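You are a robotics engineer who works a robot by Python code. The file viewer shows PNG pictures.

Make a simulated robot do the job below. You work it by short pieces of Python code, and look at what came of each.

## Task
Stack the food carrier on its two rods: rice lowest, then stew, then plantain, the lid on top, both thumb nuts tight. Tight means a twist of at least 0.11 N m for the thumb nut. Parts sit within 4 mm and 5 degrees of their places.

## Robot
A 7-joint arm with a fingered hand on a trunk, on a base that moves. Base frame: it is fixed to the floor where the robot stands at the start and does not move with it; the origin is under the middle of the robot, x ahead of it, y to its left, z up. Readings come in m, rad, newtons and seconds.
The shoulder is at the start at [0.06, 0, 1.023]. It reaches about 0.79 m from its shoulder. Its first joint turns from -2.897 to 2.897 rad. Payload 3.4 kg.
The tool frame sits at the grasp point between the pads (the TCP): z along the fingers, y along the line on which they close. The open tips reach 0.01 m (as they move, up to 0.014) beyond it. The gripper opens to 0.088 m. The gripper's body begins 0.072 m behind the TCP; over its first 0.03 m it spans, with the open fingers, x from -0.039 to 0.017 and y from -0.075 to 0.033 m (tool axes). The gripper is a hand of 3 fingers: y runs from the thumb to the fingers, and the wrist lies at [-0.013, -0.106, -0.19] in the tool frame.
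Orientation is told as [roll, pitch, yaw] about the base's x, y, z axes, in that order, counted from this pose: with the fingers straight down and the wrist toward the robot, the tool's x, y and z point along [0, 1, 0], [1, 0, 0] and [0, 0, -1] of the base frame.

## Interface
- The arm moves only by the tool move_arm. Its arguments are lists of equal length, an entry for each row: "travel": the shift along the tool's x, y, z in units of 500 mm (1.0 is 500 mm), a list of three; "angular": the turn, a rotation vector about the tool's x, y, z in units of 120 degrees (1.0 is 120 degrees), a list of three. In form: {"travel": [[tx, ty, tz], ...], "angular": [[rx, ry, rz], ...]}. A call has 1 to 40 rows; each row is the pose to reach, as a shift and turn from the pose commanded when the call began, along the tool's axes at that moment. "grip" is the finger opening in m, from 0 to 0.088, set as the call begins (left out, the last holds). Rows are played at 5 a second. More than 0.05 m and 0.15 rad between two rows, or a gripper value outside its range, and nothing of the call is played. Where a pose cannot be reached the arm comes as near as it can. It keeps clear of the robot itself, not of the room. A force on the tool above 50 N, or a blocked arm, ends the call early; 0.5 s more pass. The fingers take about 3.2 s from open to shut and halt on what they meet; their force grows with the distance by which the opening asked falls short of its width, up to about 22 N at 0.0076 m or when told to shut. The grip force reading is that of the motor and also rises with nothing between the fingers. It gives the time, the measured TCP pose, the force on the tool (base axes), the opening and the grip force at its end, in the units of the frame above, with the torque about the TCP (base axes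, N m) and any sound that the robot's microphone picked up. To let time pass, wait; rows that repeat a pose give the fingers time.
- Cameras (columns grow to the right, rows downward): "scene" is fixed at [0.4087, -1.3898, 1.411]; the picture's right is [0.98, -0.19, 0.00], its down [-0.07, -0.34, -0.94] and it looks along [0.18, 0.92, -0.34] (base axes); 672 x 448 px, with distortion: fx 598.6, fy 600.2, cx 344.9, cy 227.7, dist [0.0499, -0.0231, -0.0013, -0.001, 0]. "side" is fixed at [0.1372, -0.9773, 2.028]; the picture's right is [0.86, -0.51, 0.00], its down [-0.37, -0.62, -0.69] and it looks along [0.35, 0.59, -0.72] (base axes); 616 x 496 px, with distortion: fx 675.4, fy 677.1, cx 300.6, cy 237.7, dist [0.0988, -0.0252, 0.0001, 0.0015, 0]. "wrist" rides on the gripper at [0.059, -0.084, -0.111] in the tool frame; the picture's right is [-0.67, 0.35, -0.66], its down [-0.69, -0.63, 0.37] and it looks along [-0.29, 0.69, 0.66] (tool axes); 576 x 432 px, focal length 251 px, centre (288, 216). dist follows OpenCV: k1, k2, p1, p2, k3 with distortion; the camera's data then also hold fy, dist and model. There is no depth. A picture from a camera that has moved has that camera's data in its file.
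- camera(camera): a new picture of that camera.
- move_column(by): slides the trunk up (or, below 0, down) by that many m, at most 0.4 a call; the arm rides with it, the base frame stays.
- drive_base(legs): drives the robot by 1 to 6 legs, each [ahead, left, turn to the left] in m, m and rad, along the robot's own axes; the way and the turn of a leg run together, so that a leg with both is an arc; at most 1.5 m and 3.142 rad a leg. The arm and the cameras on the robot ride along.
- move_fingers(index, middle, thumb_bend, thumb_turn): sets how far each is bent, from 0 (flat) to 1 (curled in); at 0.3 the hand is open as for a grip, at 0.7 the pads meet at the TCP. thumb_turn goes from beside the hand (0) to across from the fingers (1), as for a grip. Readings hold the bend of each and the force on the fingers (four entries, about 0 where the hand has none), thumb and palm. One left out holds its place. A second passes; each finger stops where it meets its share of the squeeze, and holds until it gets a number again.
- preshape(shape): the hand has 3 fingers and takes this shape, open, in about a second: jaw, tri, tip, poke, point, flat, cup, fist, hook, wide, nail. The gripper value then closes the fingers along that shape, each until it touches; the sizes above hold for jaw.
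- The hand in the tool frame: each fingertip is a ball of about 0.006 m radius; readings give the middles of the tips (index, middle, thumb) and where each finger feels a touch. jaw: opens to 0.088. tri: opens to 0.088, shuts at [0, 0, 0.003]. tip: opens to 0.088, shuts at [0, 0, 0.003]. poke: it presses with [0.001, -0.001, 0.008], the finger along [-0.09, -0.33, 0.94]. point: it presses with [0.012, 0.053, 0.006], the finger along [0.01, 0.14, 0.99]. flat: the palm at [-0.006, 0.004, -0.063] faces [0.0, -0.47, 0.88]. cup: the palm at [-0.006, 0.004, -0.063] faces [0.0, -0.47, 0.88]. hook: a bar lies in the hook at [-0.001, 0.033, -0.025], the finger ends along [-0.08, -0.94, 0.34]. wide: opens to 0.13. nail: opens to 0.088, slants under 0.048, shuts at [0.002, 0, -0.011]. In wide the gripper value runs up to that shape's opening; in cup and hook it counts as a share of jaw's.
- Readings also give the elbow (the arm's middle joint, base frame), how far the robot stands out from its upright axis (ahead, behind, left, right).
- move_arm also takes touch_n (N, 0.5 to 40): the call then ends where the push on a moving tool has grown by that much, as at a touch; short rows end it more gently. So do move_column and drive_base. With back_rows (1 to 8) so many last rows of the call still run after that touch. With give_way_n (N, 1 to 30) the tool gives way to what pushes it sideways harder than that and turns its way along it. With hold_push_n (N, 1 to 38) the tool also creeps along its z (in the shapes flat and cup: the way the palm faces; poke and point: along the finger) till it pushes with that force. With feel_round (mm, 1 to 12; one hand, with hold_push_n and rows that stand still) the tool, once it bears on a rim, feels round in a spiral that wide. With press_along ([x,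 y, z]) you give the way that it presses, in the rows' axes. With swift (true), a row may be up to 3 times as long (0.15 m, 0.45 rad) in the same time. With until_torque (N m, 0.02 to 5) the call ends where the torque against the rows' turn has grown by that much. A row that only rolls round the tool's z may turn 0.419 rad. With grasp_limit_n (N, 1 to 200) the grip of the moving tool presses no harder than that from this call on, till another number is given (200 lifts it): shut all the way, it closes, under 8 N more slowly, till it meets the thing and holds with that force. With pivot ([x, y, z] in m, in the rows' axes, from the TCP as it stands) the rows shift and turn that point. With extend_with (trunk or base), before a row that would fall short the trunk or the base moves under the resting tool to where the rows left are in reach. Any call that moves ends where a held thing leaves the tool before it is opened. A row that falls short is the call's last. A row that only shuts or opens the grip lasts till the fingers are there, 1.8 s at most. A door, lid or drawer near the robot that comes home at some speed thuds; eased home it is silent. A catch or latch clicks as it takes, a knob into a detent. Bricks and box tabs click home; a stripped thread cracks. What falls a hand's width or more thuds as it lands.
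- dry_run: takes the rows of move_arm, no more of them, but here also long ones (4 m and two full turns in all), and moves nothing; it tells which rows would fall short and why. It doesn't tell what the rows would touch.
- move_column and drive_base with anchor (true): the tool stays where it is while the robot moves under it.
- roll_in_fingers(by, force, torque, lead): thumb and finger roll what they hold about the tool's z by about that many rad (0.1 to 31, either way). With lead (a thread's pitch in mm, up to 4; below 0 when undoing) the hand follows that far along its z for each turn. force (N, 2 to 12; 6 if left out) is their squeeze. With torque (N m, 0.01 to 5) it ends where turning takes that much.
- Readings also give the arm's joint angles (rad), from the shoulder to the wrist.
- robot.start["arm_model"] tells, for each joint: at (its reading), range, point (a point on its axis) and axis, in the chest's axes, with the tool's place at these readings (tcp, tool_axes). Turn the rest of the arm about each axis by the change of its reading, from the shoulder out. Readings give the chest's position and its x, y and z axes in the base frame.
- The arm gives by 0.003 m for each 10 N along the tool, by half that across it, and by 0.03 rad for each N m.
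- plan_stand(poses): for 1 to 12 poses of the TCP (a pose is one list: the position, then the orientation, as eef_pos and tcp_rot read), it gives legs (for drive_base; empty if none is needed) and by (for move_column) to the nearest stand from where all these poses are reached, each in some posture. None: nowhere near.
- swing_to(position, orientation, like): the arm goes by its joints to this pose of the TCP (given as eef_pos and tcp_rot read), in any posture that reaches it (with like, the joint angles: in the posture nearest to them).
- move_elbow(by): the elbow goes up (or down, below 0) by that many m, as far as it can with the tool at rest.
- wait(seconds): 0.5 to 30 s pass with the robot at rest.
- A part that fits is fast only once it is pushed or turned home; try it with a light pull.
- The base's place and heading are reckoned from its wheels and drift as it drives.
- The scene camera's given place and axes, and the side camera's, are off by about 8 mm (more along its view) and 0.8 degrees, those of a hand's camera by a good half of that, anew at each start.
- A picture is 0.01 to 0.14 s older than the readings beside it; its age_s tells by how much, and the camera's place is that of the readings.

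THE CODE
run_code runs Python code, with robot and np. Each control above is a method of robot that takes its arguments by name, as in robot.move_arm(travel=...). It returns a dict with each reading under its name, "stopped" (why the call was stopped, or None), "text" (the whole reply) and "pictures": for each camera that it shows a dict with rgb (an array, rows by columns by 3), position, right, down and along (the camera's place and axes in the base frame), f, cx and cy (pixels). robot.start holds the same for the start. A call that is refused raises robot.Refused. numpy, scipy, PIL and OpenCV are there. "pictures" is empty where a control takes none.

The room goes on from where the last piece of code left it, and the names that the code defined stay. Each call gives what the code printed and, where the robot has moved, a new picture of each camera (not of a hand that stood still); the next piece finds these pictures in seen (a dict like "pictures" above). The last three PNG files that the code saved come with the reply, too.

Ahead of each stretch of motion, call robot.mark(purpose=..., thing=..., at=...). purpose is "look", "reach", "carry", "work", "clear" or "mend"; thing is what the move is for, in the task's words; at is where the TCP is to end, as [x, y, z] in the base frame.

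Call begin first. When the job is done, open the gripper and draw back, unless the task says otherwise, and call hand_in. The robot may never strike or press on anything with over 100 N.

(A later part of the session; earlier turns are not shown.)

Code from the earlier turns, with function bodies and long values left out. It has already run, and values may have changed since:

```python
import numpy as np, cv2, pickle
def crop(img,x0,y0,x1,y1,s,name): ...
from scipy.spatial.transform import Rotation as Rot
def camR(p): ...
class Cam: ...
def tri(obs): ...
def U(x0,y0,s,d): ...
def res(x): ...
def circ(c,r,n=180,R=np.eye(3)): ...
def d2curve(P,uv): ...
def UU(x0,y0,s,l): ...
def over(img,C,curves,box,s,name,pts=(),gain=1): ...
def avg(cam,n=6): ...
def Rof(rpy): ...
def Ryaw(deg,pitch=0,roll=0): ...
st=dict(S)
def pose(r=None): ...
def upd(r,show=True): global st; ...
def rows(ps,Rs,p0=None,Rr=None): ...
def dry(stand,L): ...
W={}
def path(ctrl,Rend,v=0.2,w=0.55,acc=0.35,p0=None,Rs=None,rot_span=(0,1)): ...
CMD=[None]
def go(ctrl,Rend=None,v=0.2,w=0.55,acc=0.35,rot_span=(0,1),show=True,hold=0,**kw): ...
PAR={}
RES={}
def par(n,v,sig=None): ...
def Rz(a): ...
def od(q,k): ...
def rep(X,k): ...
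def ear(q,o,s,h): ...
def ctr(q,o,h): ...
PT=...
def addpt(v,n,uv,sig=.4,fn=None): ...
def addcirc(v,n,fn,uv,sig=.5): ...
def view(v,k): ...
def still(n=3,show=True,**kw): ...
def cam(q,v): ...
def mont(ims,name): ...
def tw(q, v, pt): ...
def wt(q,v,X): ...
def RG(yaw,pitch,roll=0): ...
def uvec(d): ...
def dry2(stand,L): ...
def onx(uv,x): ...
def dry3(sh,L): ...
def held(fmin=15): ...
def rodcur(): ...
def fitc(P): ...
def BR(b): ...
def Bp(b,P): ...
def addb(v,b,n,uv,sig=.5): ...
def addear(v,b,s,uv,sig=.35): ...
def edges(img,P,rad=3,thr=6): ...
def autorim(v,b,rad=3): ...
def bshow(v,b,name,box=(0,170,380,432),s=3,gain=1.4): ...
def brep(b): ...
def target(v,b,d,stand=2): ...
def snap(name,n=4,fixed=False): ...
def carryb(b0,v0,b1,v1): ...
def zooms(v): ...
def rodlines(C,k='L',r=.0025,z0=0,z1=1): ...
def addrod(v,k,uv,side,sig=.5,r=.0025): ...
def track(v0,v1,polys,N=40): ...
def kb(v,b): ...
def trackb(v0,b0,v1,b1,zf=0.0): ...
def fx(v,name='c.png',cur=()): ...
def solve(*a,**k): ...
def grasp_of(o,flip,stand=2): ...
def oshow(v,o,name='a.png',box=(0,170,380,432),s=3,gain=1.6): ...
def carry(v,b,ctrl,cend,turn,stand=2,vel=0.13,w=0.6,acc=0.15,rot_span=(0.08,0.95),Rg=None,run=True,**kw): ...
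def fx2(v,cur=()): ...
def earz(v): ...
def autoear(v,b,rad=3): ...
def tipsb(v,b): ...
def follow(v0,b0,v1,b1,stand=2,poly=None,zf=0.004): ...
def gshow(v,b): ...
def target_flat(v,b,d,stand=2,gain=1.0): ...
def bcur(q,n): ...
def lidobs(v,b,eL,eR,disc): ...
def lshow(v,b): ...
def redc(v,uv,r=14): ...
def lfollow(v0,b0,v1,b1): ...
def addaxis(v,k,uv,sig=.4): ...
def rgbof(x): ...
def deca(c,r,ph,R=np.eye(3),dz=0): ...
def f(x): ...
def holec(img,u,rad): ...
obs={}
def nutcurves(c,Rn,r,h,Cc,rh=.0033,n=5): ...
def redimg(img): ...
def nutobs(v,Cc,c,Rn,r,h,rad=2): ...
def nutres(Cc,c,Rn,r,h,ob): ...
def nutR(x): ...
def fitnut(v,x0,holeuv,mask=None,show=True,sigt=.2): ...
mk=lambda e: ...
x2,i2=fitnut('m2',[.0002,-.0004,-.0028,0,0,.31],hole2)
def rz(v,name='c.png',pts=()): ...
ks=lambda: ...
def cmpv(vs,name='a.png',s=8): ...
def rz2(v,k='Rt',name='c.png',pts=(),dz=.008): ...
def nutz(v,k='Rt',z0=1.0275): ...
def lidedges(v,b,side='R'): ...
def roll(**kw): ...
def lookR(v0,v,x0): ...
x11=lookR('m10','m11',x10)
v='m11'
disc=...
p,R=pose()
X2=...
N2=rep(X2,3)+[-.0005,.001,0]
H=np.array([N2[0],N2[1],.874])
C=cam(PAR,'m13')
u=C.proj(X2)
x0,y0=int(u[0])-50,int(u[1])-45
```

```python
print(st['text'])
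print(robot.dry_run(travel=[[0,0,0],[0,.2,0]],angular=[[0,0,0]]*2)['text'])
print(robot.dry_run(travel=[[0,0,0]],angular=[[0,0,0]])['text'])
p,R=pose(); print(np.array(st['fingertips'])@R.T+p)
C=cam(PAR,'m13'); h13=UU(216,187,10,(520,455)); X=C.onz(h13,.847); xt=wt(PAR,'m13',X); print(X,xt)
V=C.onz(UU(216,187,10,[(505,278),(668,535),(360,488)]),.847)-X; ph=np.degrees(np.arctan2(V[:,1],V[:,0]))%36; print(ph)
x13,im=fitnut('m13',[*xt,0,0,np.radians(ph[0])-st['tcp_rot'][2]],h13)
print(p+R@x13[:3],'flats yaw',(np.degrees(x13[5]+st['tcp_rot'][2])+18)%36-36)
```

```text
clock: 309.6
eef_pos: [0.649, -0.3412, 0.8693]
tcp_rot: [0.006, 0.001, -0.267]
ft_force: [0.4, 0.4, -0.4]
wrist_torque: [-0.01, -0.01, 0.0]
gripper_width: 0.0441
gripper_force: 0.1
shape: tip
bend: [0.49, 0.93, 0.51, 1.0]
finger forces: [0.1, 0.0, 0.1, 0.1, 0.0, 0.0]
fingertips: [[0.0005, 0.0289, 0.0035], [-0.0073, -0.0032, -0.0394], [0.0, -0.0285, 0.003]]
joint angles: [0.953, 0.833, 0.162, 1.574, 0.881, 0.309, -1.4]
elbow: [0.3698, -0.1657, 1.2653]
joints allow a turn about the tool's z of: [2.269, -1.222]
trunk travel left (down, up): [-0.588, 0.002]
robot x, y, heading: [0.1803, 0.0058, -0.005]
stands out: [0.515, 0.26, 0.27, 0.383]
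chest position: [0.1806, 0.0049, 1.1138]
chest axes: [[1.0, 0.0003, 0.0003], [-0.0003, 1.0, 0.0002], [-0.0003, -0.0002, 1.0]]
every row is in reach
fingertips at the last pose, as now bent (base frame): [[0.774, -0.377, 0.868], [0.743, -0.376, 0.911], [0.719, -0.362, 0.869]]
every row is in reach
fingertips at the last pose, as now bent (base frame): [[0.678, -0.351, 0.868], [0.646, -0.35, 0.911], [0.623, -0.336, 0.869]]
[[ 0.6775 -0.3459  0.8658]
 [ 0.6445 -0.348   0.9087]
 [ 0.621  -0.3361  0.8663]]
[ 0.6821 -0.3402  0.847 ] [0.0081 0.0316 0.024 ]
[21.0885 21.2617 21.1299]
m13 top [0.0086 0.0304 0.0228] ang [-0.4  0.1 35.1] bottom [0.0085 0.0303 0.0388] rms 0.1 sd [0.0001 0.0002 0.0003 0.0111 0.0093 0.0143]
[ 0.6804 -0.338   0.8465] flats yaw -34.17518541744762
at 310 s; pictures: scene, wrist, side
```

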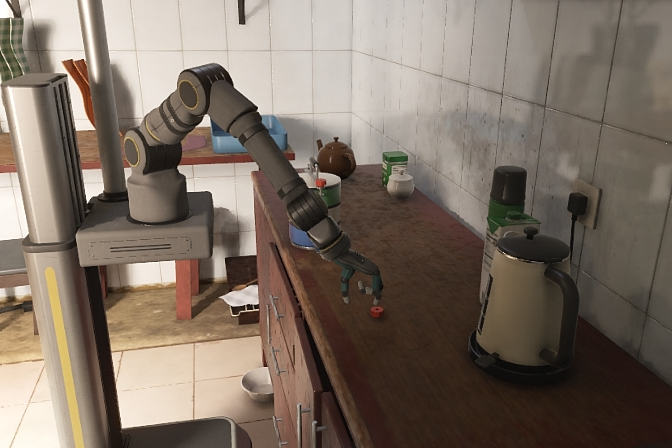

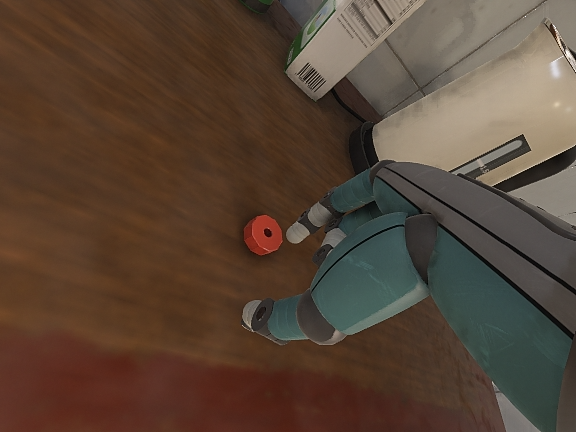

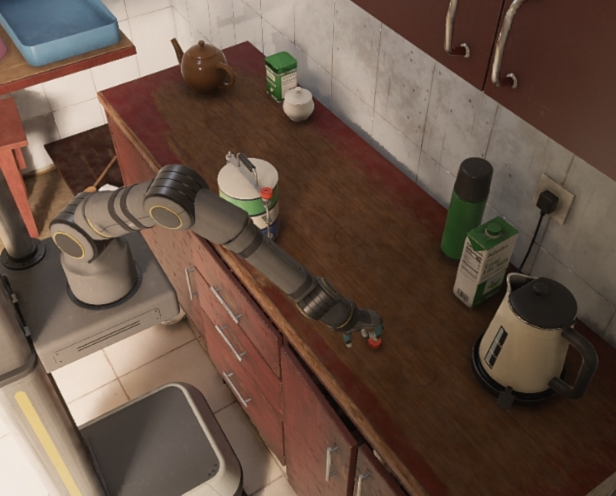

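```python
import re, json
def cmdpose(n=8,sc=.05):
    rng=np.random.default_rng(0); A=[];B=[]; tips=np.array(st['fingertips'])
    for i in range(n):
        d=rng.uniform(-1,1,3)*sc; t=robot.dry_run(travel=[(d/.5).tolist()],angular=[[0,0,0]])['text']
        m=re.search(r'base frame\): (\[\[.*\]\])',t)
        if m and t.startswith('every'): A+=list(tips+d); B+=json.loads(m.group(1))
    A=np.array(A);B=np.array(B); Rr,e=Rot.align_vectors(B-B.mean(0),A-A.mean(0)); Rr=Rr.as_matrix(); pc=B.mean(0)-Rr@A.mean(0)
    p,R=pose(); print('cmd',pc,'minus meas',pc-p,'rot diff',Rot.from_matrix(Rr@R.T).as_rotvec(),'rms',e/np.sqrt(len(A)))
    return pc,Rr
pc,Rc=cmdpose()
Xr=pc+Rc@np.array([.0084,.031,.0234]); G2=Xr+[0,0,-.003]; print(G2)
assert np.linalg.norm(G2-[.682,-.34,.845])<.005
CMD[0]=(pc,Rc)
robot.mark(purpose='reach',thing='thumb nut',at=G2.tolist())
r=go([[G2[0],G2[1],.871],G2],RG(2,0),v=.05,w=.35,rot_span=(0,.8),grip=.040)
snap('m14',fixed=True); view('m14',3)
u=holec(W['m14']['rgb'],cam(PAR,'tool').proj(x2[:3]),9); x14,im=fitnut('m14',x2,u+[.2,-.2]); im.save('a.png'); print(st['joint angles'])
```

```text
cmd [ 0.6504 -0.3439  0.8716] minus meas [ 0.0014 -0.0027  0.0023] rot diff [-0.0033  0.0047 -0.086 ] rms 0.0007378190403368446
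[ 0.6824 -0.3438  0.8451]
{'stopped': None, 'clock': 311.8, 'eef_pos': [0.6831, -0.3443, 0.8448], 'tcp_rot': [0.002, -0.002, 0.125], 'ft_force': [-0.2, -0.5, 0.4], 'wrist_torque': [0.01, 0.03, -0.04], 'gripper_width': 0.0401, 'gripper_force': 0.0, 'finger forces': [0.1, 0.1, 0.0, 0.1, 0.1, 0.0], 'fingertips': [[-0.0003, 0.0264, 0.0031], [-0.008, -0.0033, -0.0401], [-0.0001, -0.0268, 0.0028]]}
  extra {"joints allow a turn about the tool's z of": [2.443, -0.524]}
m14 top [ 0.0036 -0.0005 -0.0018] ang [-0.8  0.9 47.4] bottom [ 0.0034 -0.0007  0.0142] rms 0.11 sd [0.0001 0.0001 0.0002 0.0081 0.0075 0.0097]
[0.939, 1.08, 0.166, 1.197, 0.712, 0.625, -1.546]
at 312 s; pictures: scene, wrist, side, a.png
```

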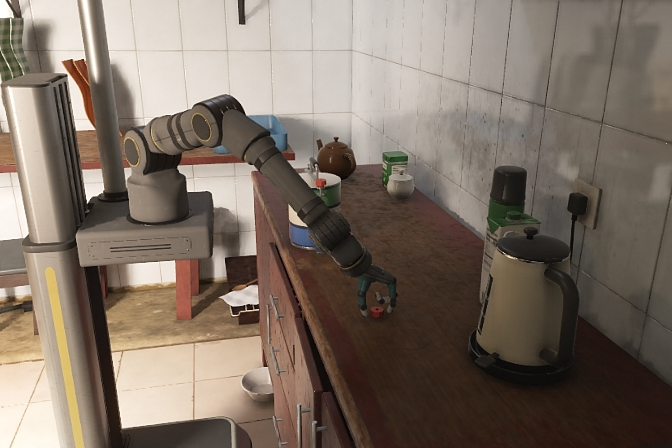

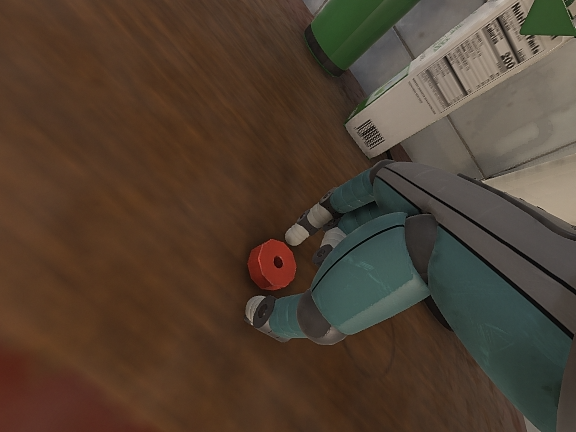

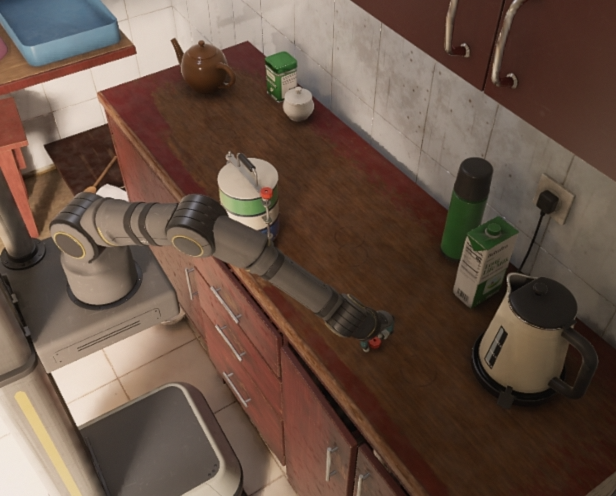

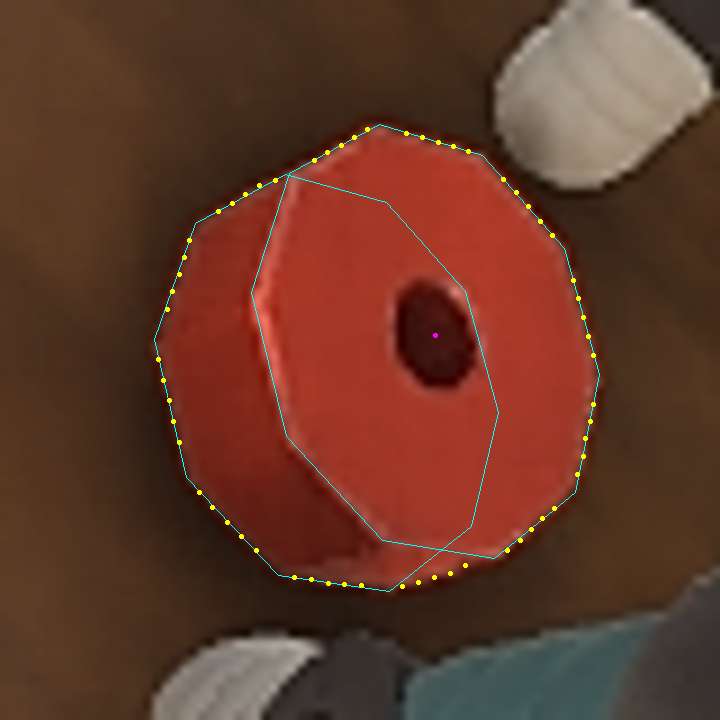

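```python
pc,Rc=cmdpose(); p,R=pose()
G2=pc+R@np.array([.0042,-.0003,.0009]); CMD[0]=(pc,Rc)
robot.mark(purpose='reach',thing='thumb nut',at=G2.tolist())
r=go([G2],RG(-4.3,0),v=.02,w=.3,grip=.034)
snap('m15'); view('m15',3)
u=holec(W['m15']['rgb'],cam(PAR,'tool').proj(x2[:3]),9); x15,im=fitnut('m15',x2,u+[.2,-.2])
assert -.003<x15[0]<.0012 and abs(x15[1])<.0025 and abs(x15[2]+.0025)<.002
r=still(4,grip=0.0,grasp_limit_n=14)
snap('m16'); view('m16',3)
u=holec(W['m16']['rgb'],cam(PAR,'tool').proj(x15[:3]),9); x16,im2=fitnut('m16',x15,u+[.2,-.2],mk); mont([im,im2],'a.png')
pc,Rc=cmdpose()
```

```text
cmd [ 0.6827 -0.3436  0.8457] minus meas [-0.0004  0.0007  0.0009] rot diff [-0.0039  0.0018 -0.0898] rms 0.0006509329572500639
{'stopped': None, 'clock': 312.9, 'eef_pos': [0.6808, -0.3386, 0.8444], 'tcp_rot': [0.004, -0.002, 0.01], 'ft_force': [-0.3, -0.6, 0.3], 'wrist_torque': [-0.03, -0.01, 0.02], 'gripper_width': 0.0338, 'gripper_force': 0.0, 'finger forces': [0.0, 0.0, 0.0, 0.1, 0.1, 0.0], 'fingertips': [[0.0003, 0.0225, 0.0026], [-0.008, -0.0033, -0.0401], [-0.0004, -0.0236, 0.0019]]}
  extra {"joints allow a turn about the tool's z of": [2.269, -0.698]}
m15 top [-0.002   0.0005 -0.0017] ang [-0.3 -1.6 20.9] bottom [-0.0021  0.001   0.0143] rms 0.41 sd [0.0001 0.0002 0.0003 0.0112 0.0096 0.0157]
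{'stopped': None, 'clock': 314.9, 'eef_pos': [0.6807, -0.3387, 0.8443], 'tcp_rot': [0.002, -0.002, 0.01], 'ft_force': [0.2, -0.6, 0.6], 'wrist_torque': [0.01, 0.04, 0.03], 'gripper_width': 0.0204, 'gripper_force': 11.6, 'finger forces': [8.7, 0.0, 0.1, 0.0, 8.7, 0.1], 'fingertips': [[-0.0002, 0.0164, 0.0031], [-0.0073, -0.0023, -0.0492], [0.0005, -0.0165, 0.0025]]}
  extra {'mean force': [0.02, -0.12, 0.31], 'touch': [[-0.0009, 0.0131, 0.0031], None, [-0.001, -0.0135, 0.0024]], "joints allow a turn about the tool's z of": [2.269, -0.698]}
m16 top [-0.0032 -0.0008 -0.0029] ang [-0.1 -0.1 18.6] bottom [-0.0032 -0.0008  0.0131] rms 0.14 sd [0.0002 0.0003 0.0005 0.0108 0.0144 0.0173]
cmd [ 0.6815 -0.3398  0.8447] minus meas [ 0.0008 -0.0011  0.0004] rot diff [-0.0011 -0.0006 -0.0812] rms 0.0007189545634098192
at 315 s; pictures: scene, wrist, side, a.png
```

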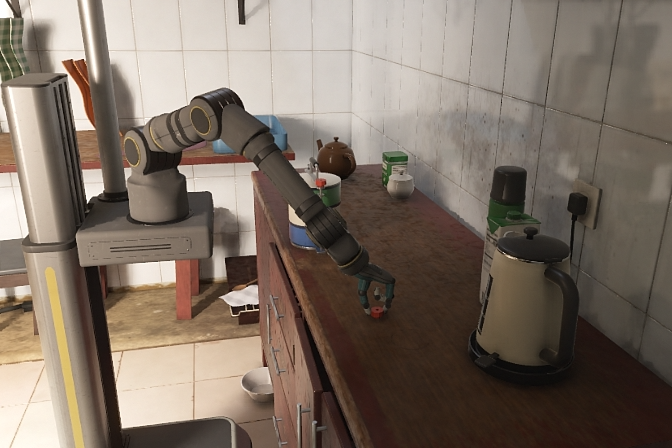

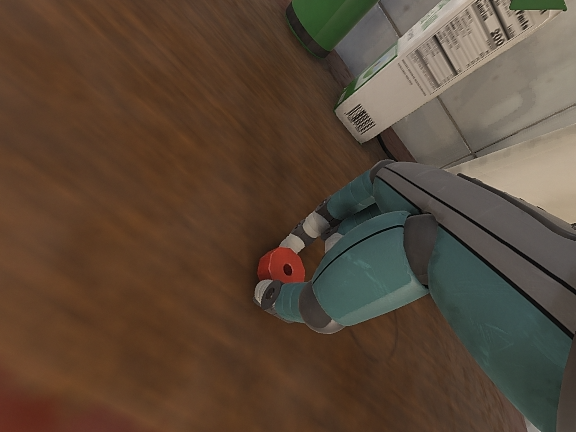

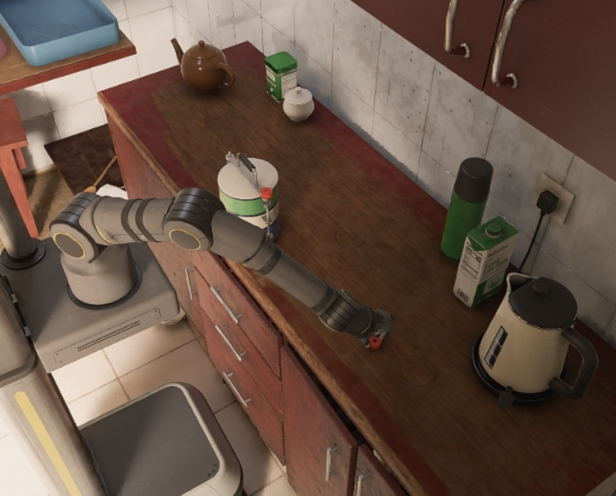

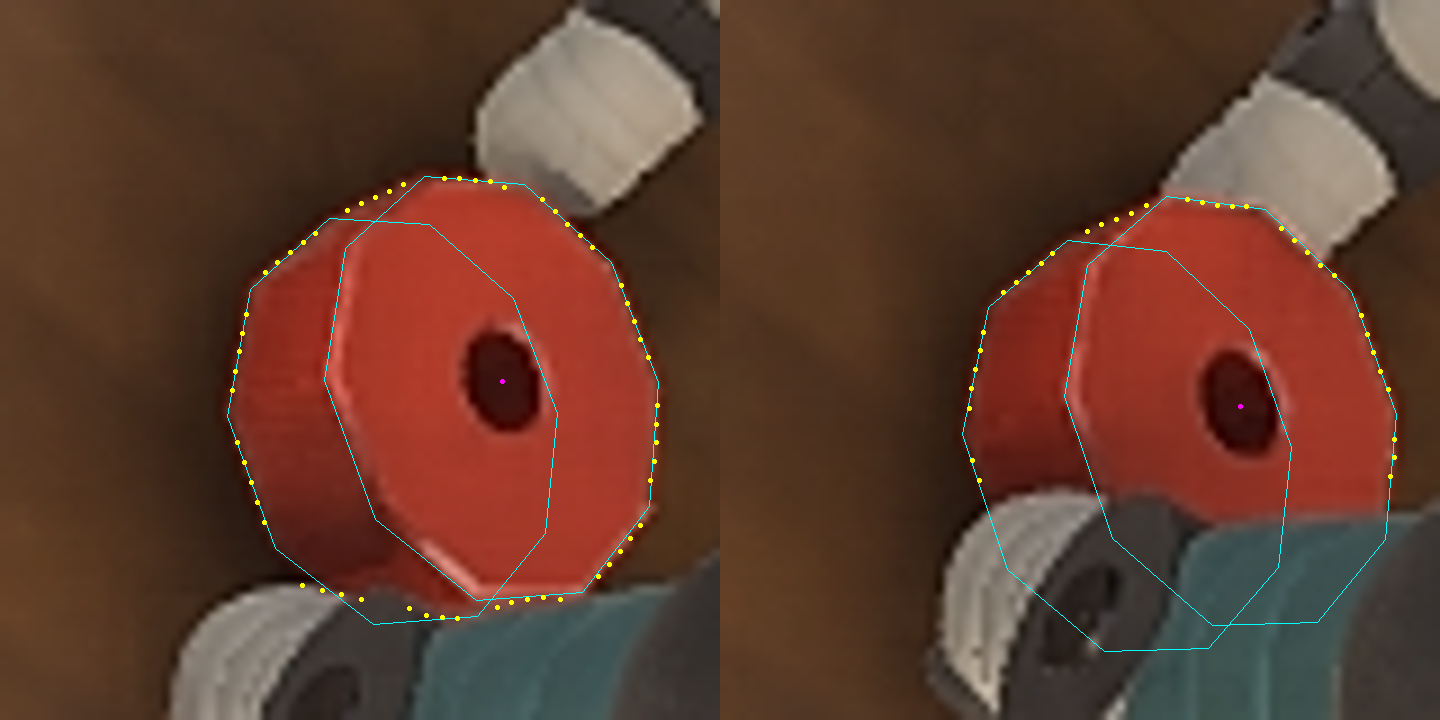

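```python
pc,Rc=cmdpose(24,.1); CMD[0]=(pc,Rc)
Hv=np.array([.6133,.1783,1.044])
ctrl=[pc+[0,0,.1],[.655,-.2,1.10],[.617,.15,1.105],[Hv[0],Hv[1],1.10],Hv]
ps,RR=path(ctrl,RG(8,0),.2,.55,.35,pc,Rc); print(np.array(ps).round(3)[8:])
assert all(q[2]>1.085 for q in ps if -.02<q[1]<.16)
robot.mark(purpose='carry',thing='thumb nut',at=[Hv[0],Hv[1],1.025])
r=go(ctrl,RG(8,0),v=.2,acc=.25)
snap('m17',6,fixed=True); view('m17',3)
rz2('m17','Lt')
C=cam(PAR,'m17')
over(W['m17']['rgb'],C,rodlines(C,'L',z0=-.15),(150,225,320,335),9,'a.png',[PT['Lt'](PAR),PT['Lb'](PAR)],1.2)
u=holec(W['m17']['rgb'],cam(PAR,'tool').proj(x16[:3]),9); x17,im2=fitnut('m17',x16,u+[.2,-.2],mk); im2.save('b.png'); print(st['joint angles'])
```

```text
cmd [ 0.6815 -0.3396  0.8447] minus meas [ 0.0008 -0.0009  0.0004] rot diff [ 0.0006 -0.0016 -0.0848] rms 0.0007557959494469902
[[ 0.655 -0.185  1.077]
 [ 0.65  -0.147  1.089]
 [ 0.645 -0.109  1.096]
 [ 0.641 -0.07   1.101]
 [ 0.637 -0.03   1.102]
 [ 0.632  0.009  1.103]
 [ 0.628  0.048  1.103]
 [ 0.624  0.088  1.104]
 [ 0.619  0.127  1.104]
 [ 0.615  0.166  1.102]
 [ 0.613  0.177  1.068]
 [ 0.613  0.178  1.048]
 [ 0.613  0.178  1.044]]
{'stopped': None, 'clock': 320.6, 'eef_pos': [0.611, 0.1786, 1.0419], 'tcp_rot': [-0.006, -0.003, 0.222], 'ft_force': [-0.1, -1.0, 0.3], 'wrist_torque': [-0.02, 0.02, -0.01], 'gripper_width': 0.0201, 'gripper_force': 14.0, 'finger forces': [11.7, 0.1, 0.0, 0.0, 11.6, 0.0], 'fingertips': [[-0.0002, 0.0164, 0.0031], [-0.0073, -0.0023, -0.0492], [0.0, -0.0152, 0.0017]]}
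  extra {'touch': [[-0.0007, 0.0127, 0.0033], None, [-0.0024, -0.0119, 0.0023]], "joints allow a turn about the tool's z of": [0.0, 0.0]}
scene 293 146
side 214 133
m17 top [-0.0041 -0.0001 -0.0025] ang [ 0.3 -0.6 19.7] bottom [-0.004   0.0001  0.0135] rms 0.16 sd [0.0002 0.0004 0.0006 0.012  0.0165 0.0171]
[0.717, -0.084, 1.162, 2.192, -0.213, 0.36, 0.419]
at 321 s; pictures: scene, wrist, side, c.png, a.png, b.png
```

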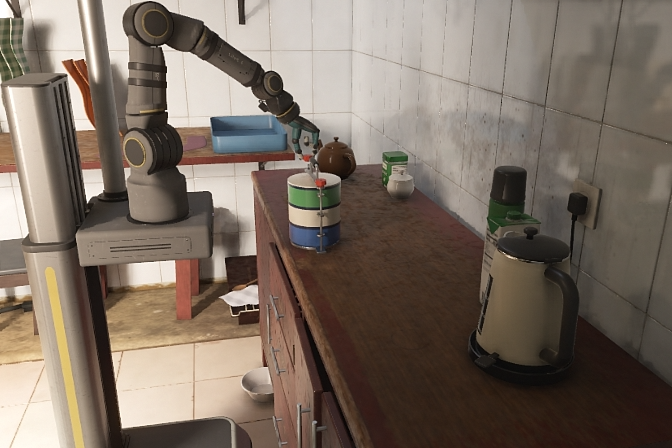

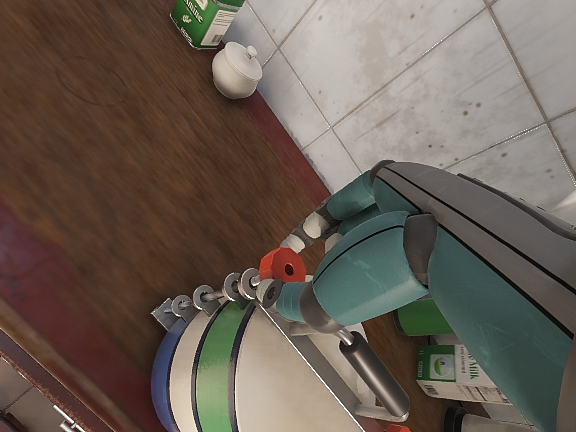

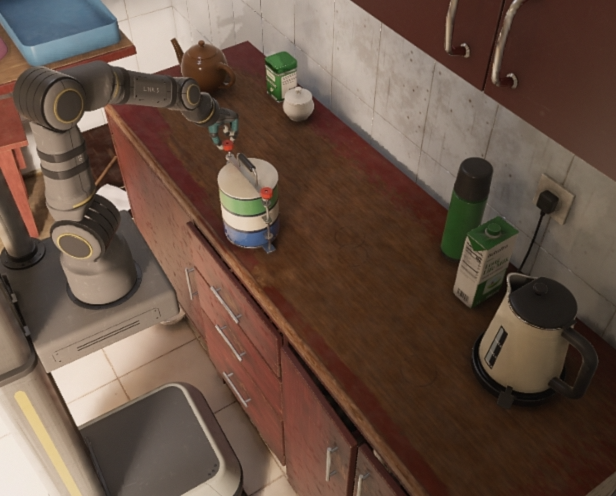

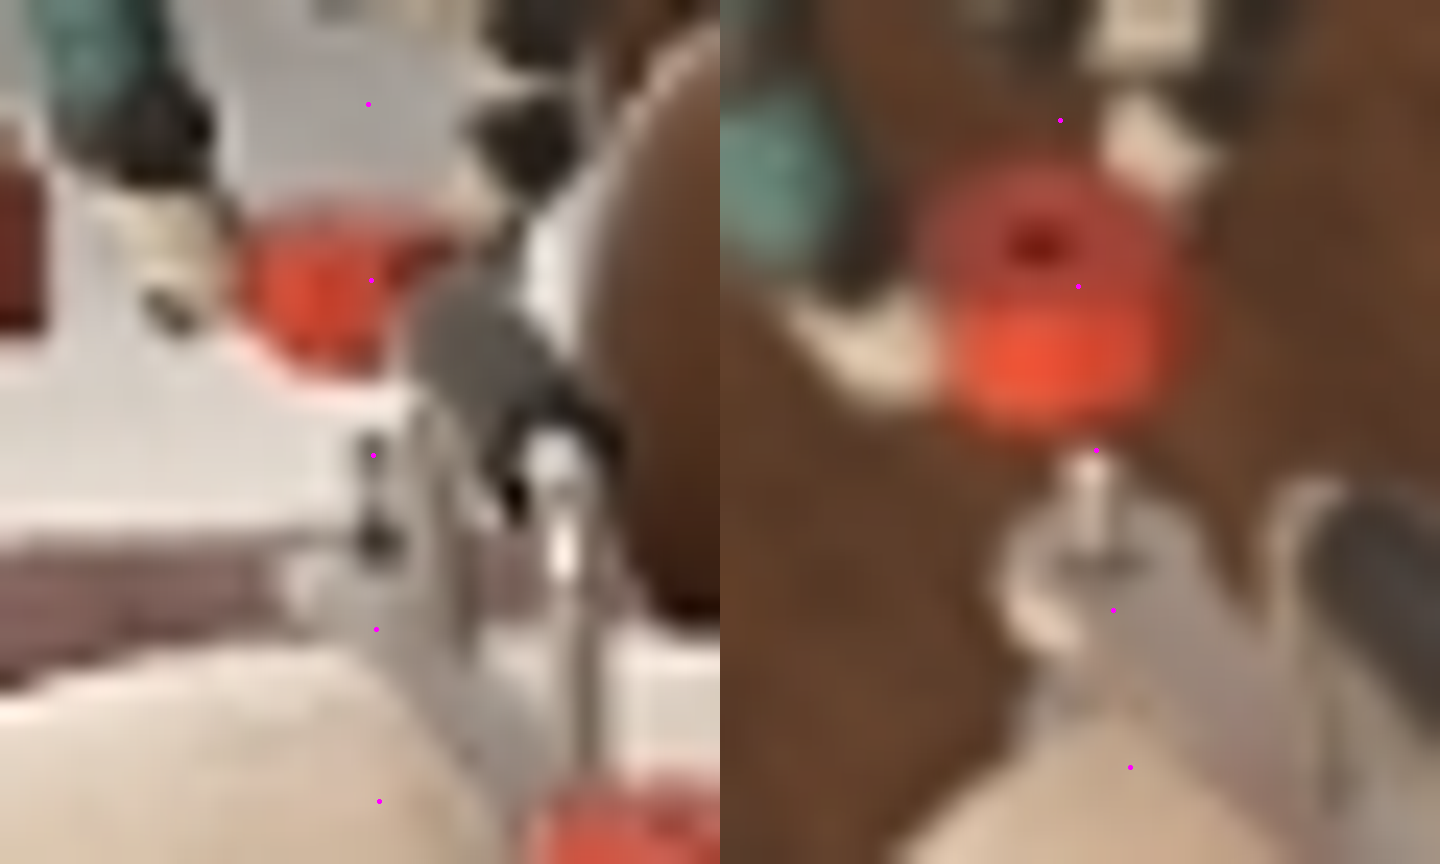

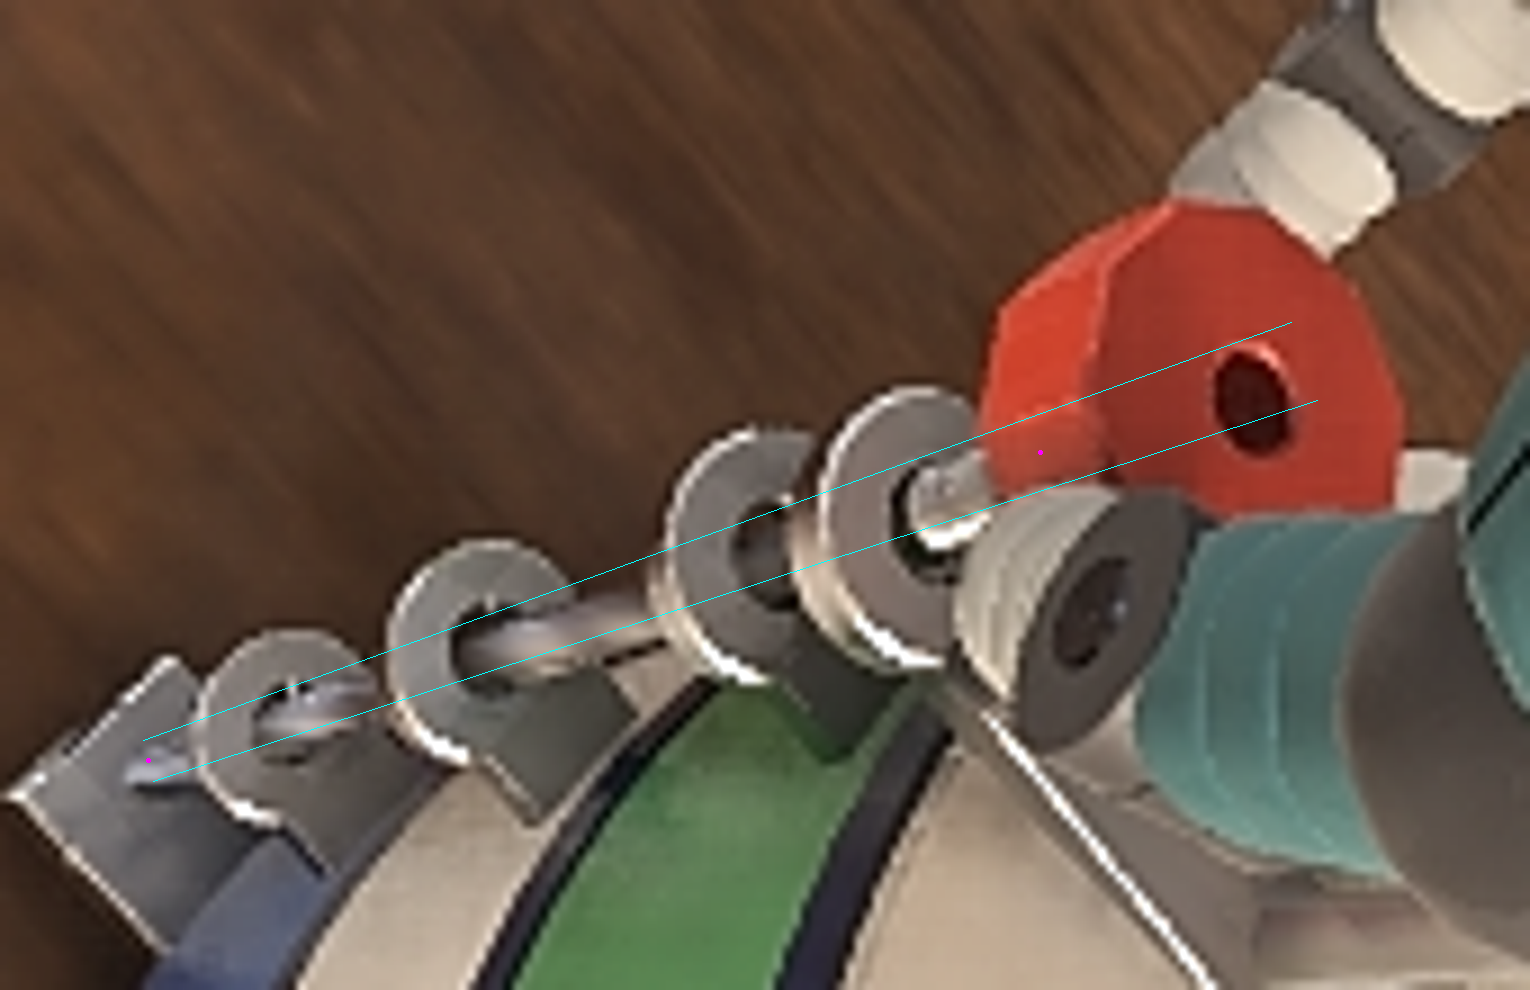

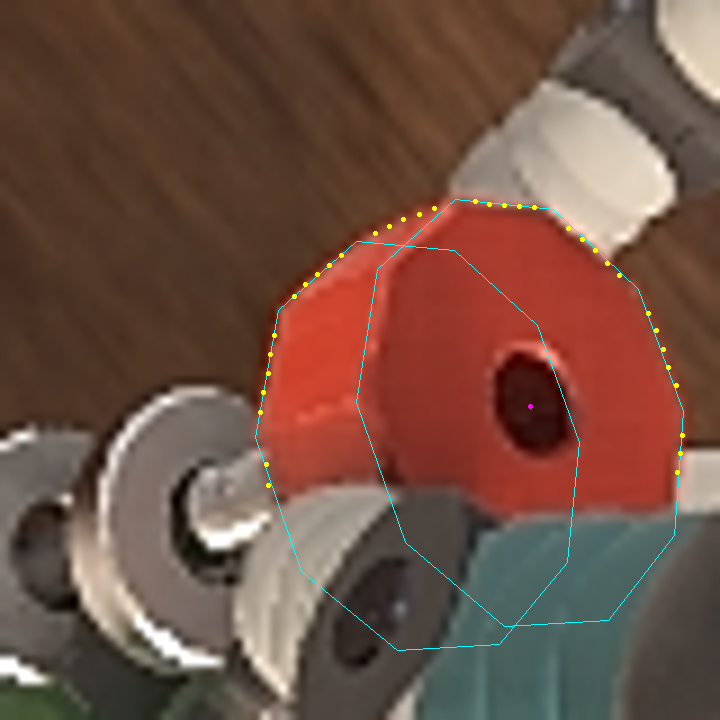

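```python
p0,R0=CMD[0]
r=go([p0+[.0028,-.0007,-.005]],R0,v=.012)
snap('m18',6,fixed=True); view('m18',3)
rz2('m18','Lt')
C=cam(PAR,'m18')
over(W['m18']['rgb'],C,rodlines(C,'L',z0=-.15),(150,225,320,335),9,'a.png',[PT['Lt'](PAR),PT['Lb'](PAR)],1.2)
u=holec(W['m18']['rgb'],cam(PAR,'tool').proj(x17[:3]),9); x18,im2=fitnut('m18',x17,u+[.2,-.2],mk)
```

```text
{'stopped': None, 'clock': 322.1, 'eef_pos': [0.617, 0.1777, 1.0382], 'tcp_rot': [-0.006, -0.003, 0.222], 'ft_force': [-1.0, 0.0, -0.8], 'wrist_torque': [0.04, -0.01, -0.02], 'gripper_width': 0.0201, 'gripper_force': 14.1, 'finger forces': [11.6, 0.1, 0.1, 0.1, 11.6, 0.0], 'fingertips': [[-0.0002, 0.0164, 0.0031], [-0.0073, -0.0023, -0.0492], [0.0, -0.0152, 0.0017]]}
  extra {'touch': [[-0.001, 0.0124, 0.0038], None, [-0.0019, -0.0114, 0.0026]], "joints allow a turn about the tool's z of": [0.0, 0.0]}
scene 293 146
side 214 133
m18 top [-0.004  -0.     -0.0026] ang [ 0.2 -0.3 19.6] bottom [-0.004   0.      0.0134] rms 0.16 sd [0.0002 0.0004 0.0006 0.0121 0.0163 0.0171]
at 322 s; pictures: scene, wrist, side, c.png, a.png
```

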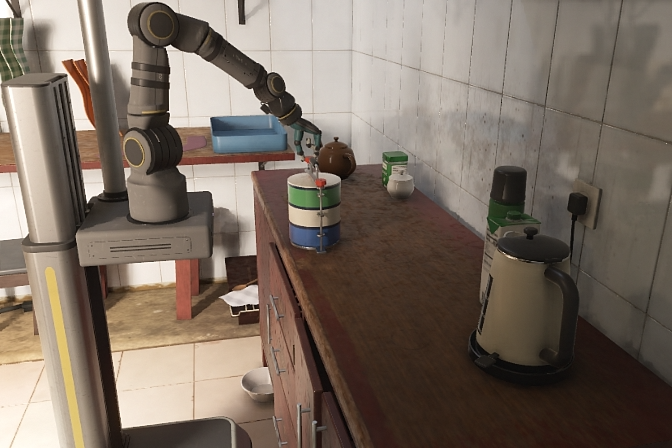

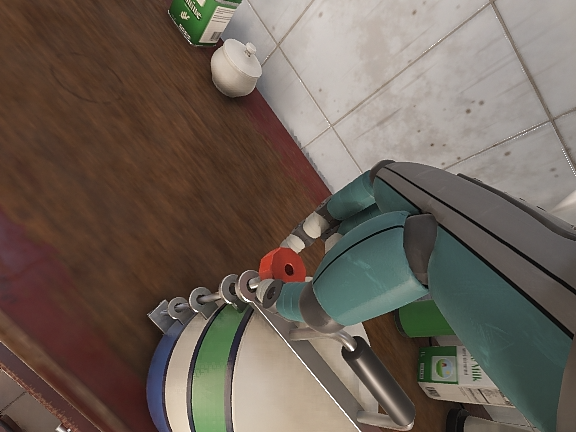

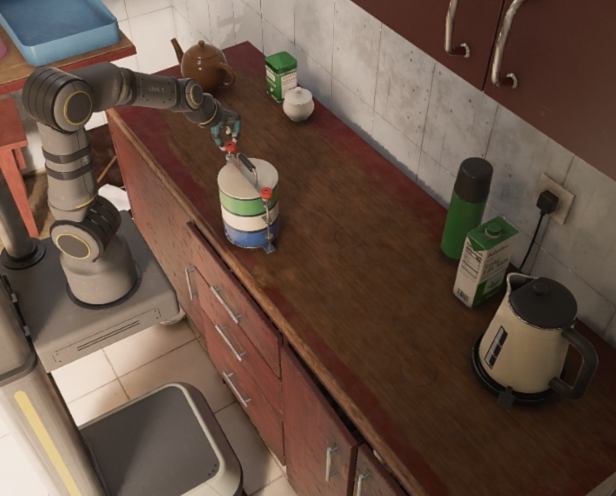

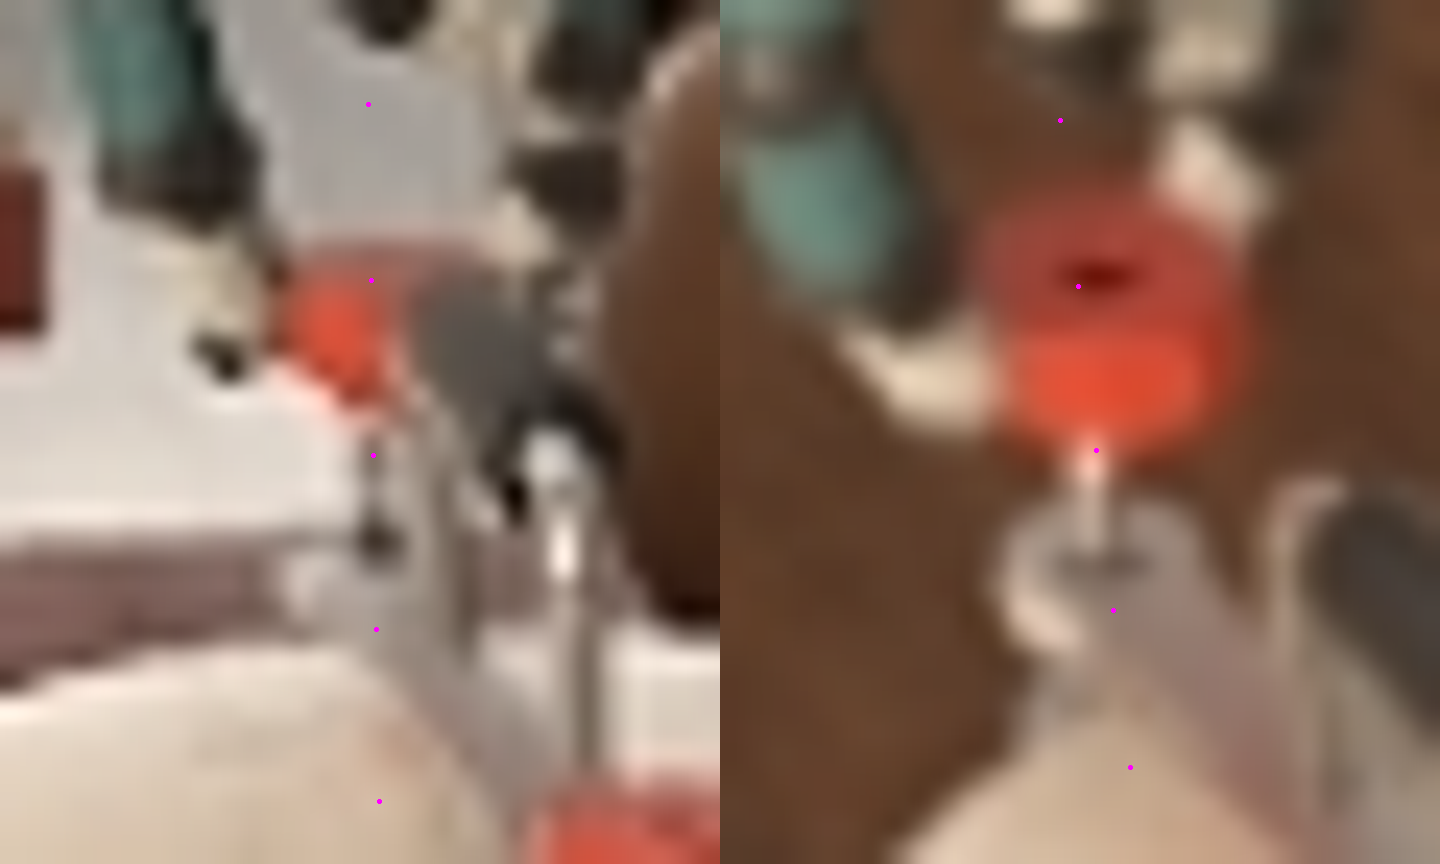

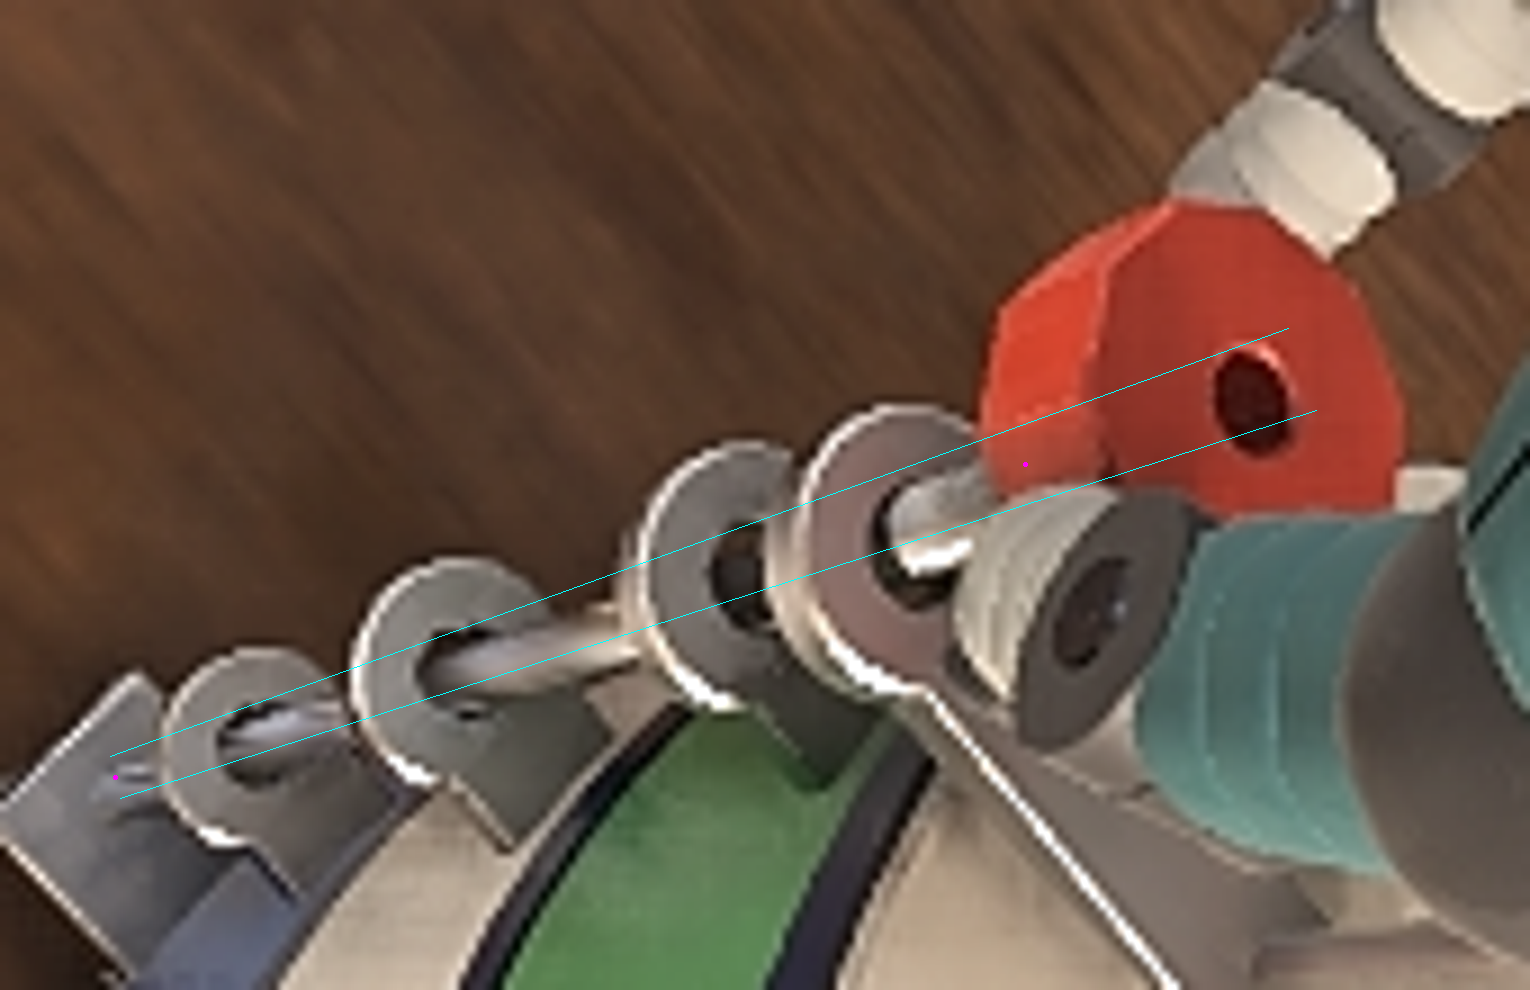

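```python
p0,R0=CMD[0]
robot.mark(purpose='carry',thing='thumb nut',at=(p0+[-.0017,.0003,-.014]).tolist())
r=go([p0+[-.0017,.0003,-.002],p0+[-.0017,.0003,-.005],p0+[-.0017,.0003,-.017]],R0,v=.007,touch_n=2.5)
snap('m19',6,fixed=True); view('m19',3)
rz2('m19','Lt')
C=cam(PAR,'m19')
over(W['m19']['rgb'],C,rodlines(C,'L',z0=-.15),(150,225,320,335),9,'a.png',[PT['Lt'](PAR),PT['Lb'](PAR)],1.2)
u=holec(W['m19']['rgb'],cam(PAR,'tool').proj(x18[:3]),9); x19,im2=fitnut('m19',x18,u+[.2,-.2],mk)
```

```text
{'stopped': "stopped in row 15: the force on the tool changed by as much as was asked; the commanded pose now lies on the row's line, as far along as the tool got", 'clock': 325.5, 'eef_pos': [0.6133, 0.1771, 1.0242], 'tcp_rot': [-0.006, -0.005, 0.222], 'ft_force': [-0.4, 0.7, 2.6], 'wrist_torque': [0.03, 0.03, -0.01], 'gripper_width': 0.0201, 'gripper_force': 13.8, 'finger forces': [11.8, 0.0, 0.0, 0.0, 12.4, 0.0], 'fingertips': [[-0.0002, 0.0164, 0.0031], [-0.0073, -0.0023, -0.0492], [0.0, -0.0152, 0.0017]]}
  extra {'touch': [[-0.001, 0.013, 0.0036], None, [-0.0016, -0.0123, 0.0015]], "joints allow a turn about the tool's z of": [0.0, 0.0], 'stopped in row 15': "the force on the tool changed by as much as was asked; the commanded pose now lies on the row's line, as far along as the tool got"}
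scene 293 146
side 214 133
m19 top [-0.0038 -0.0002 -0.003 ] ang [-0.4 -1.2 18.9] bottom [-0.0039  0.0001  0.013 ] rms 0.43 sd [0.0003 0.0004 0.0005 0.0113 0.014  0.0175]
at 325 s; pictures: scene, wrist, side, c.png, a.png
```

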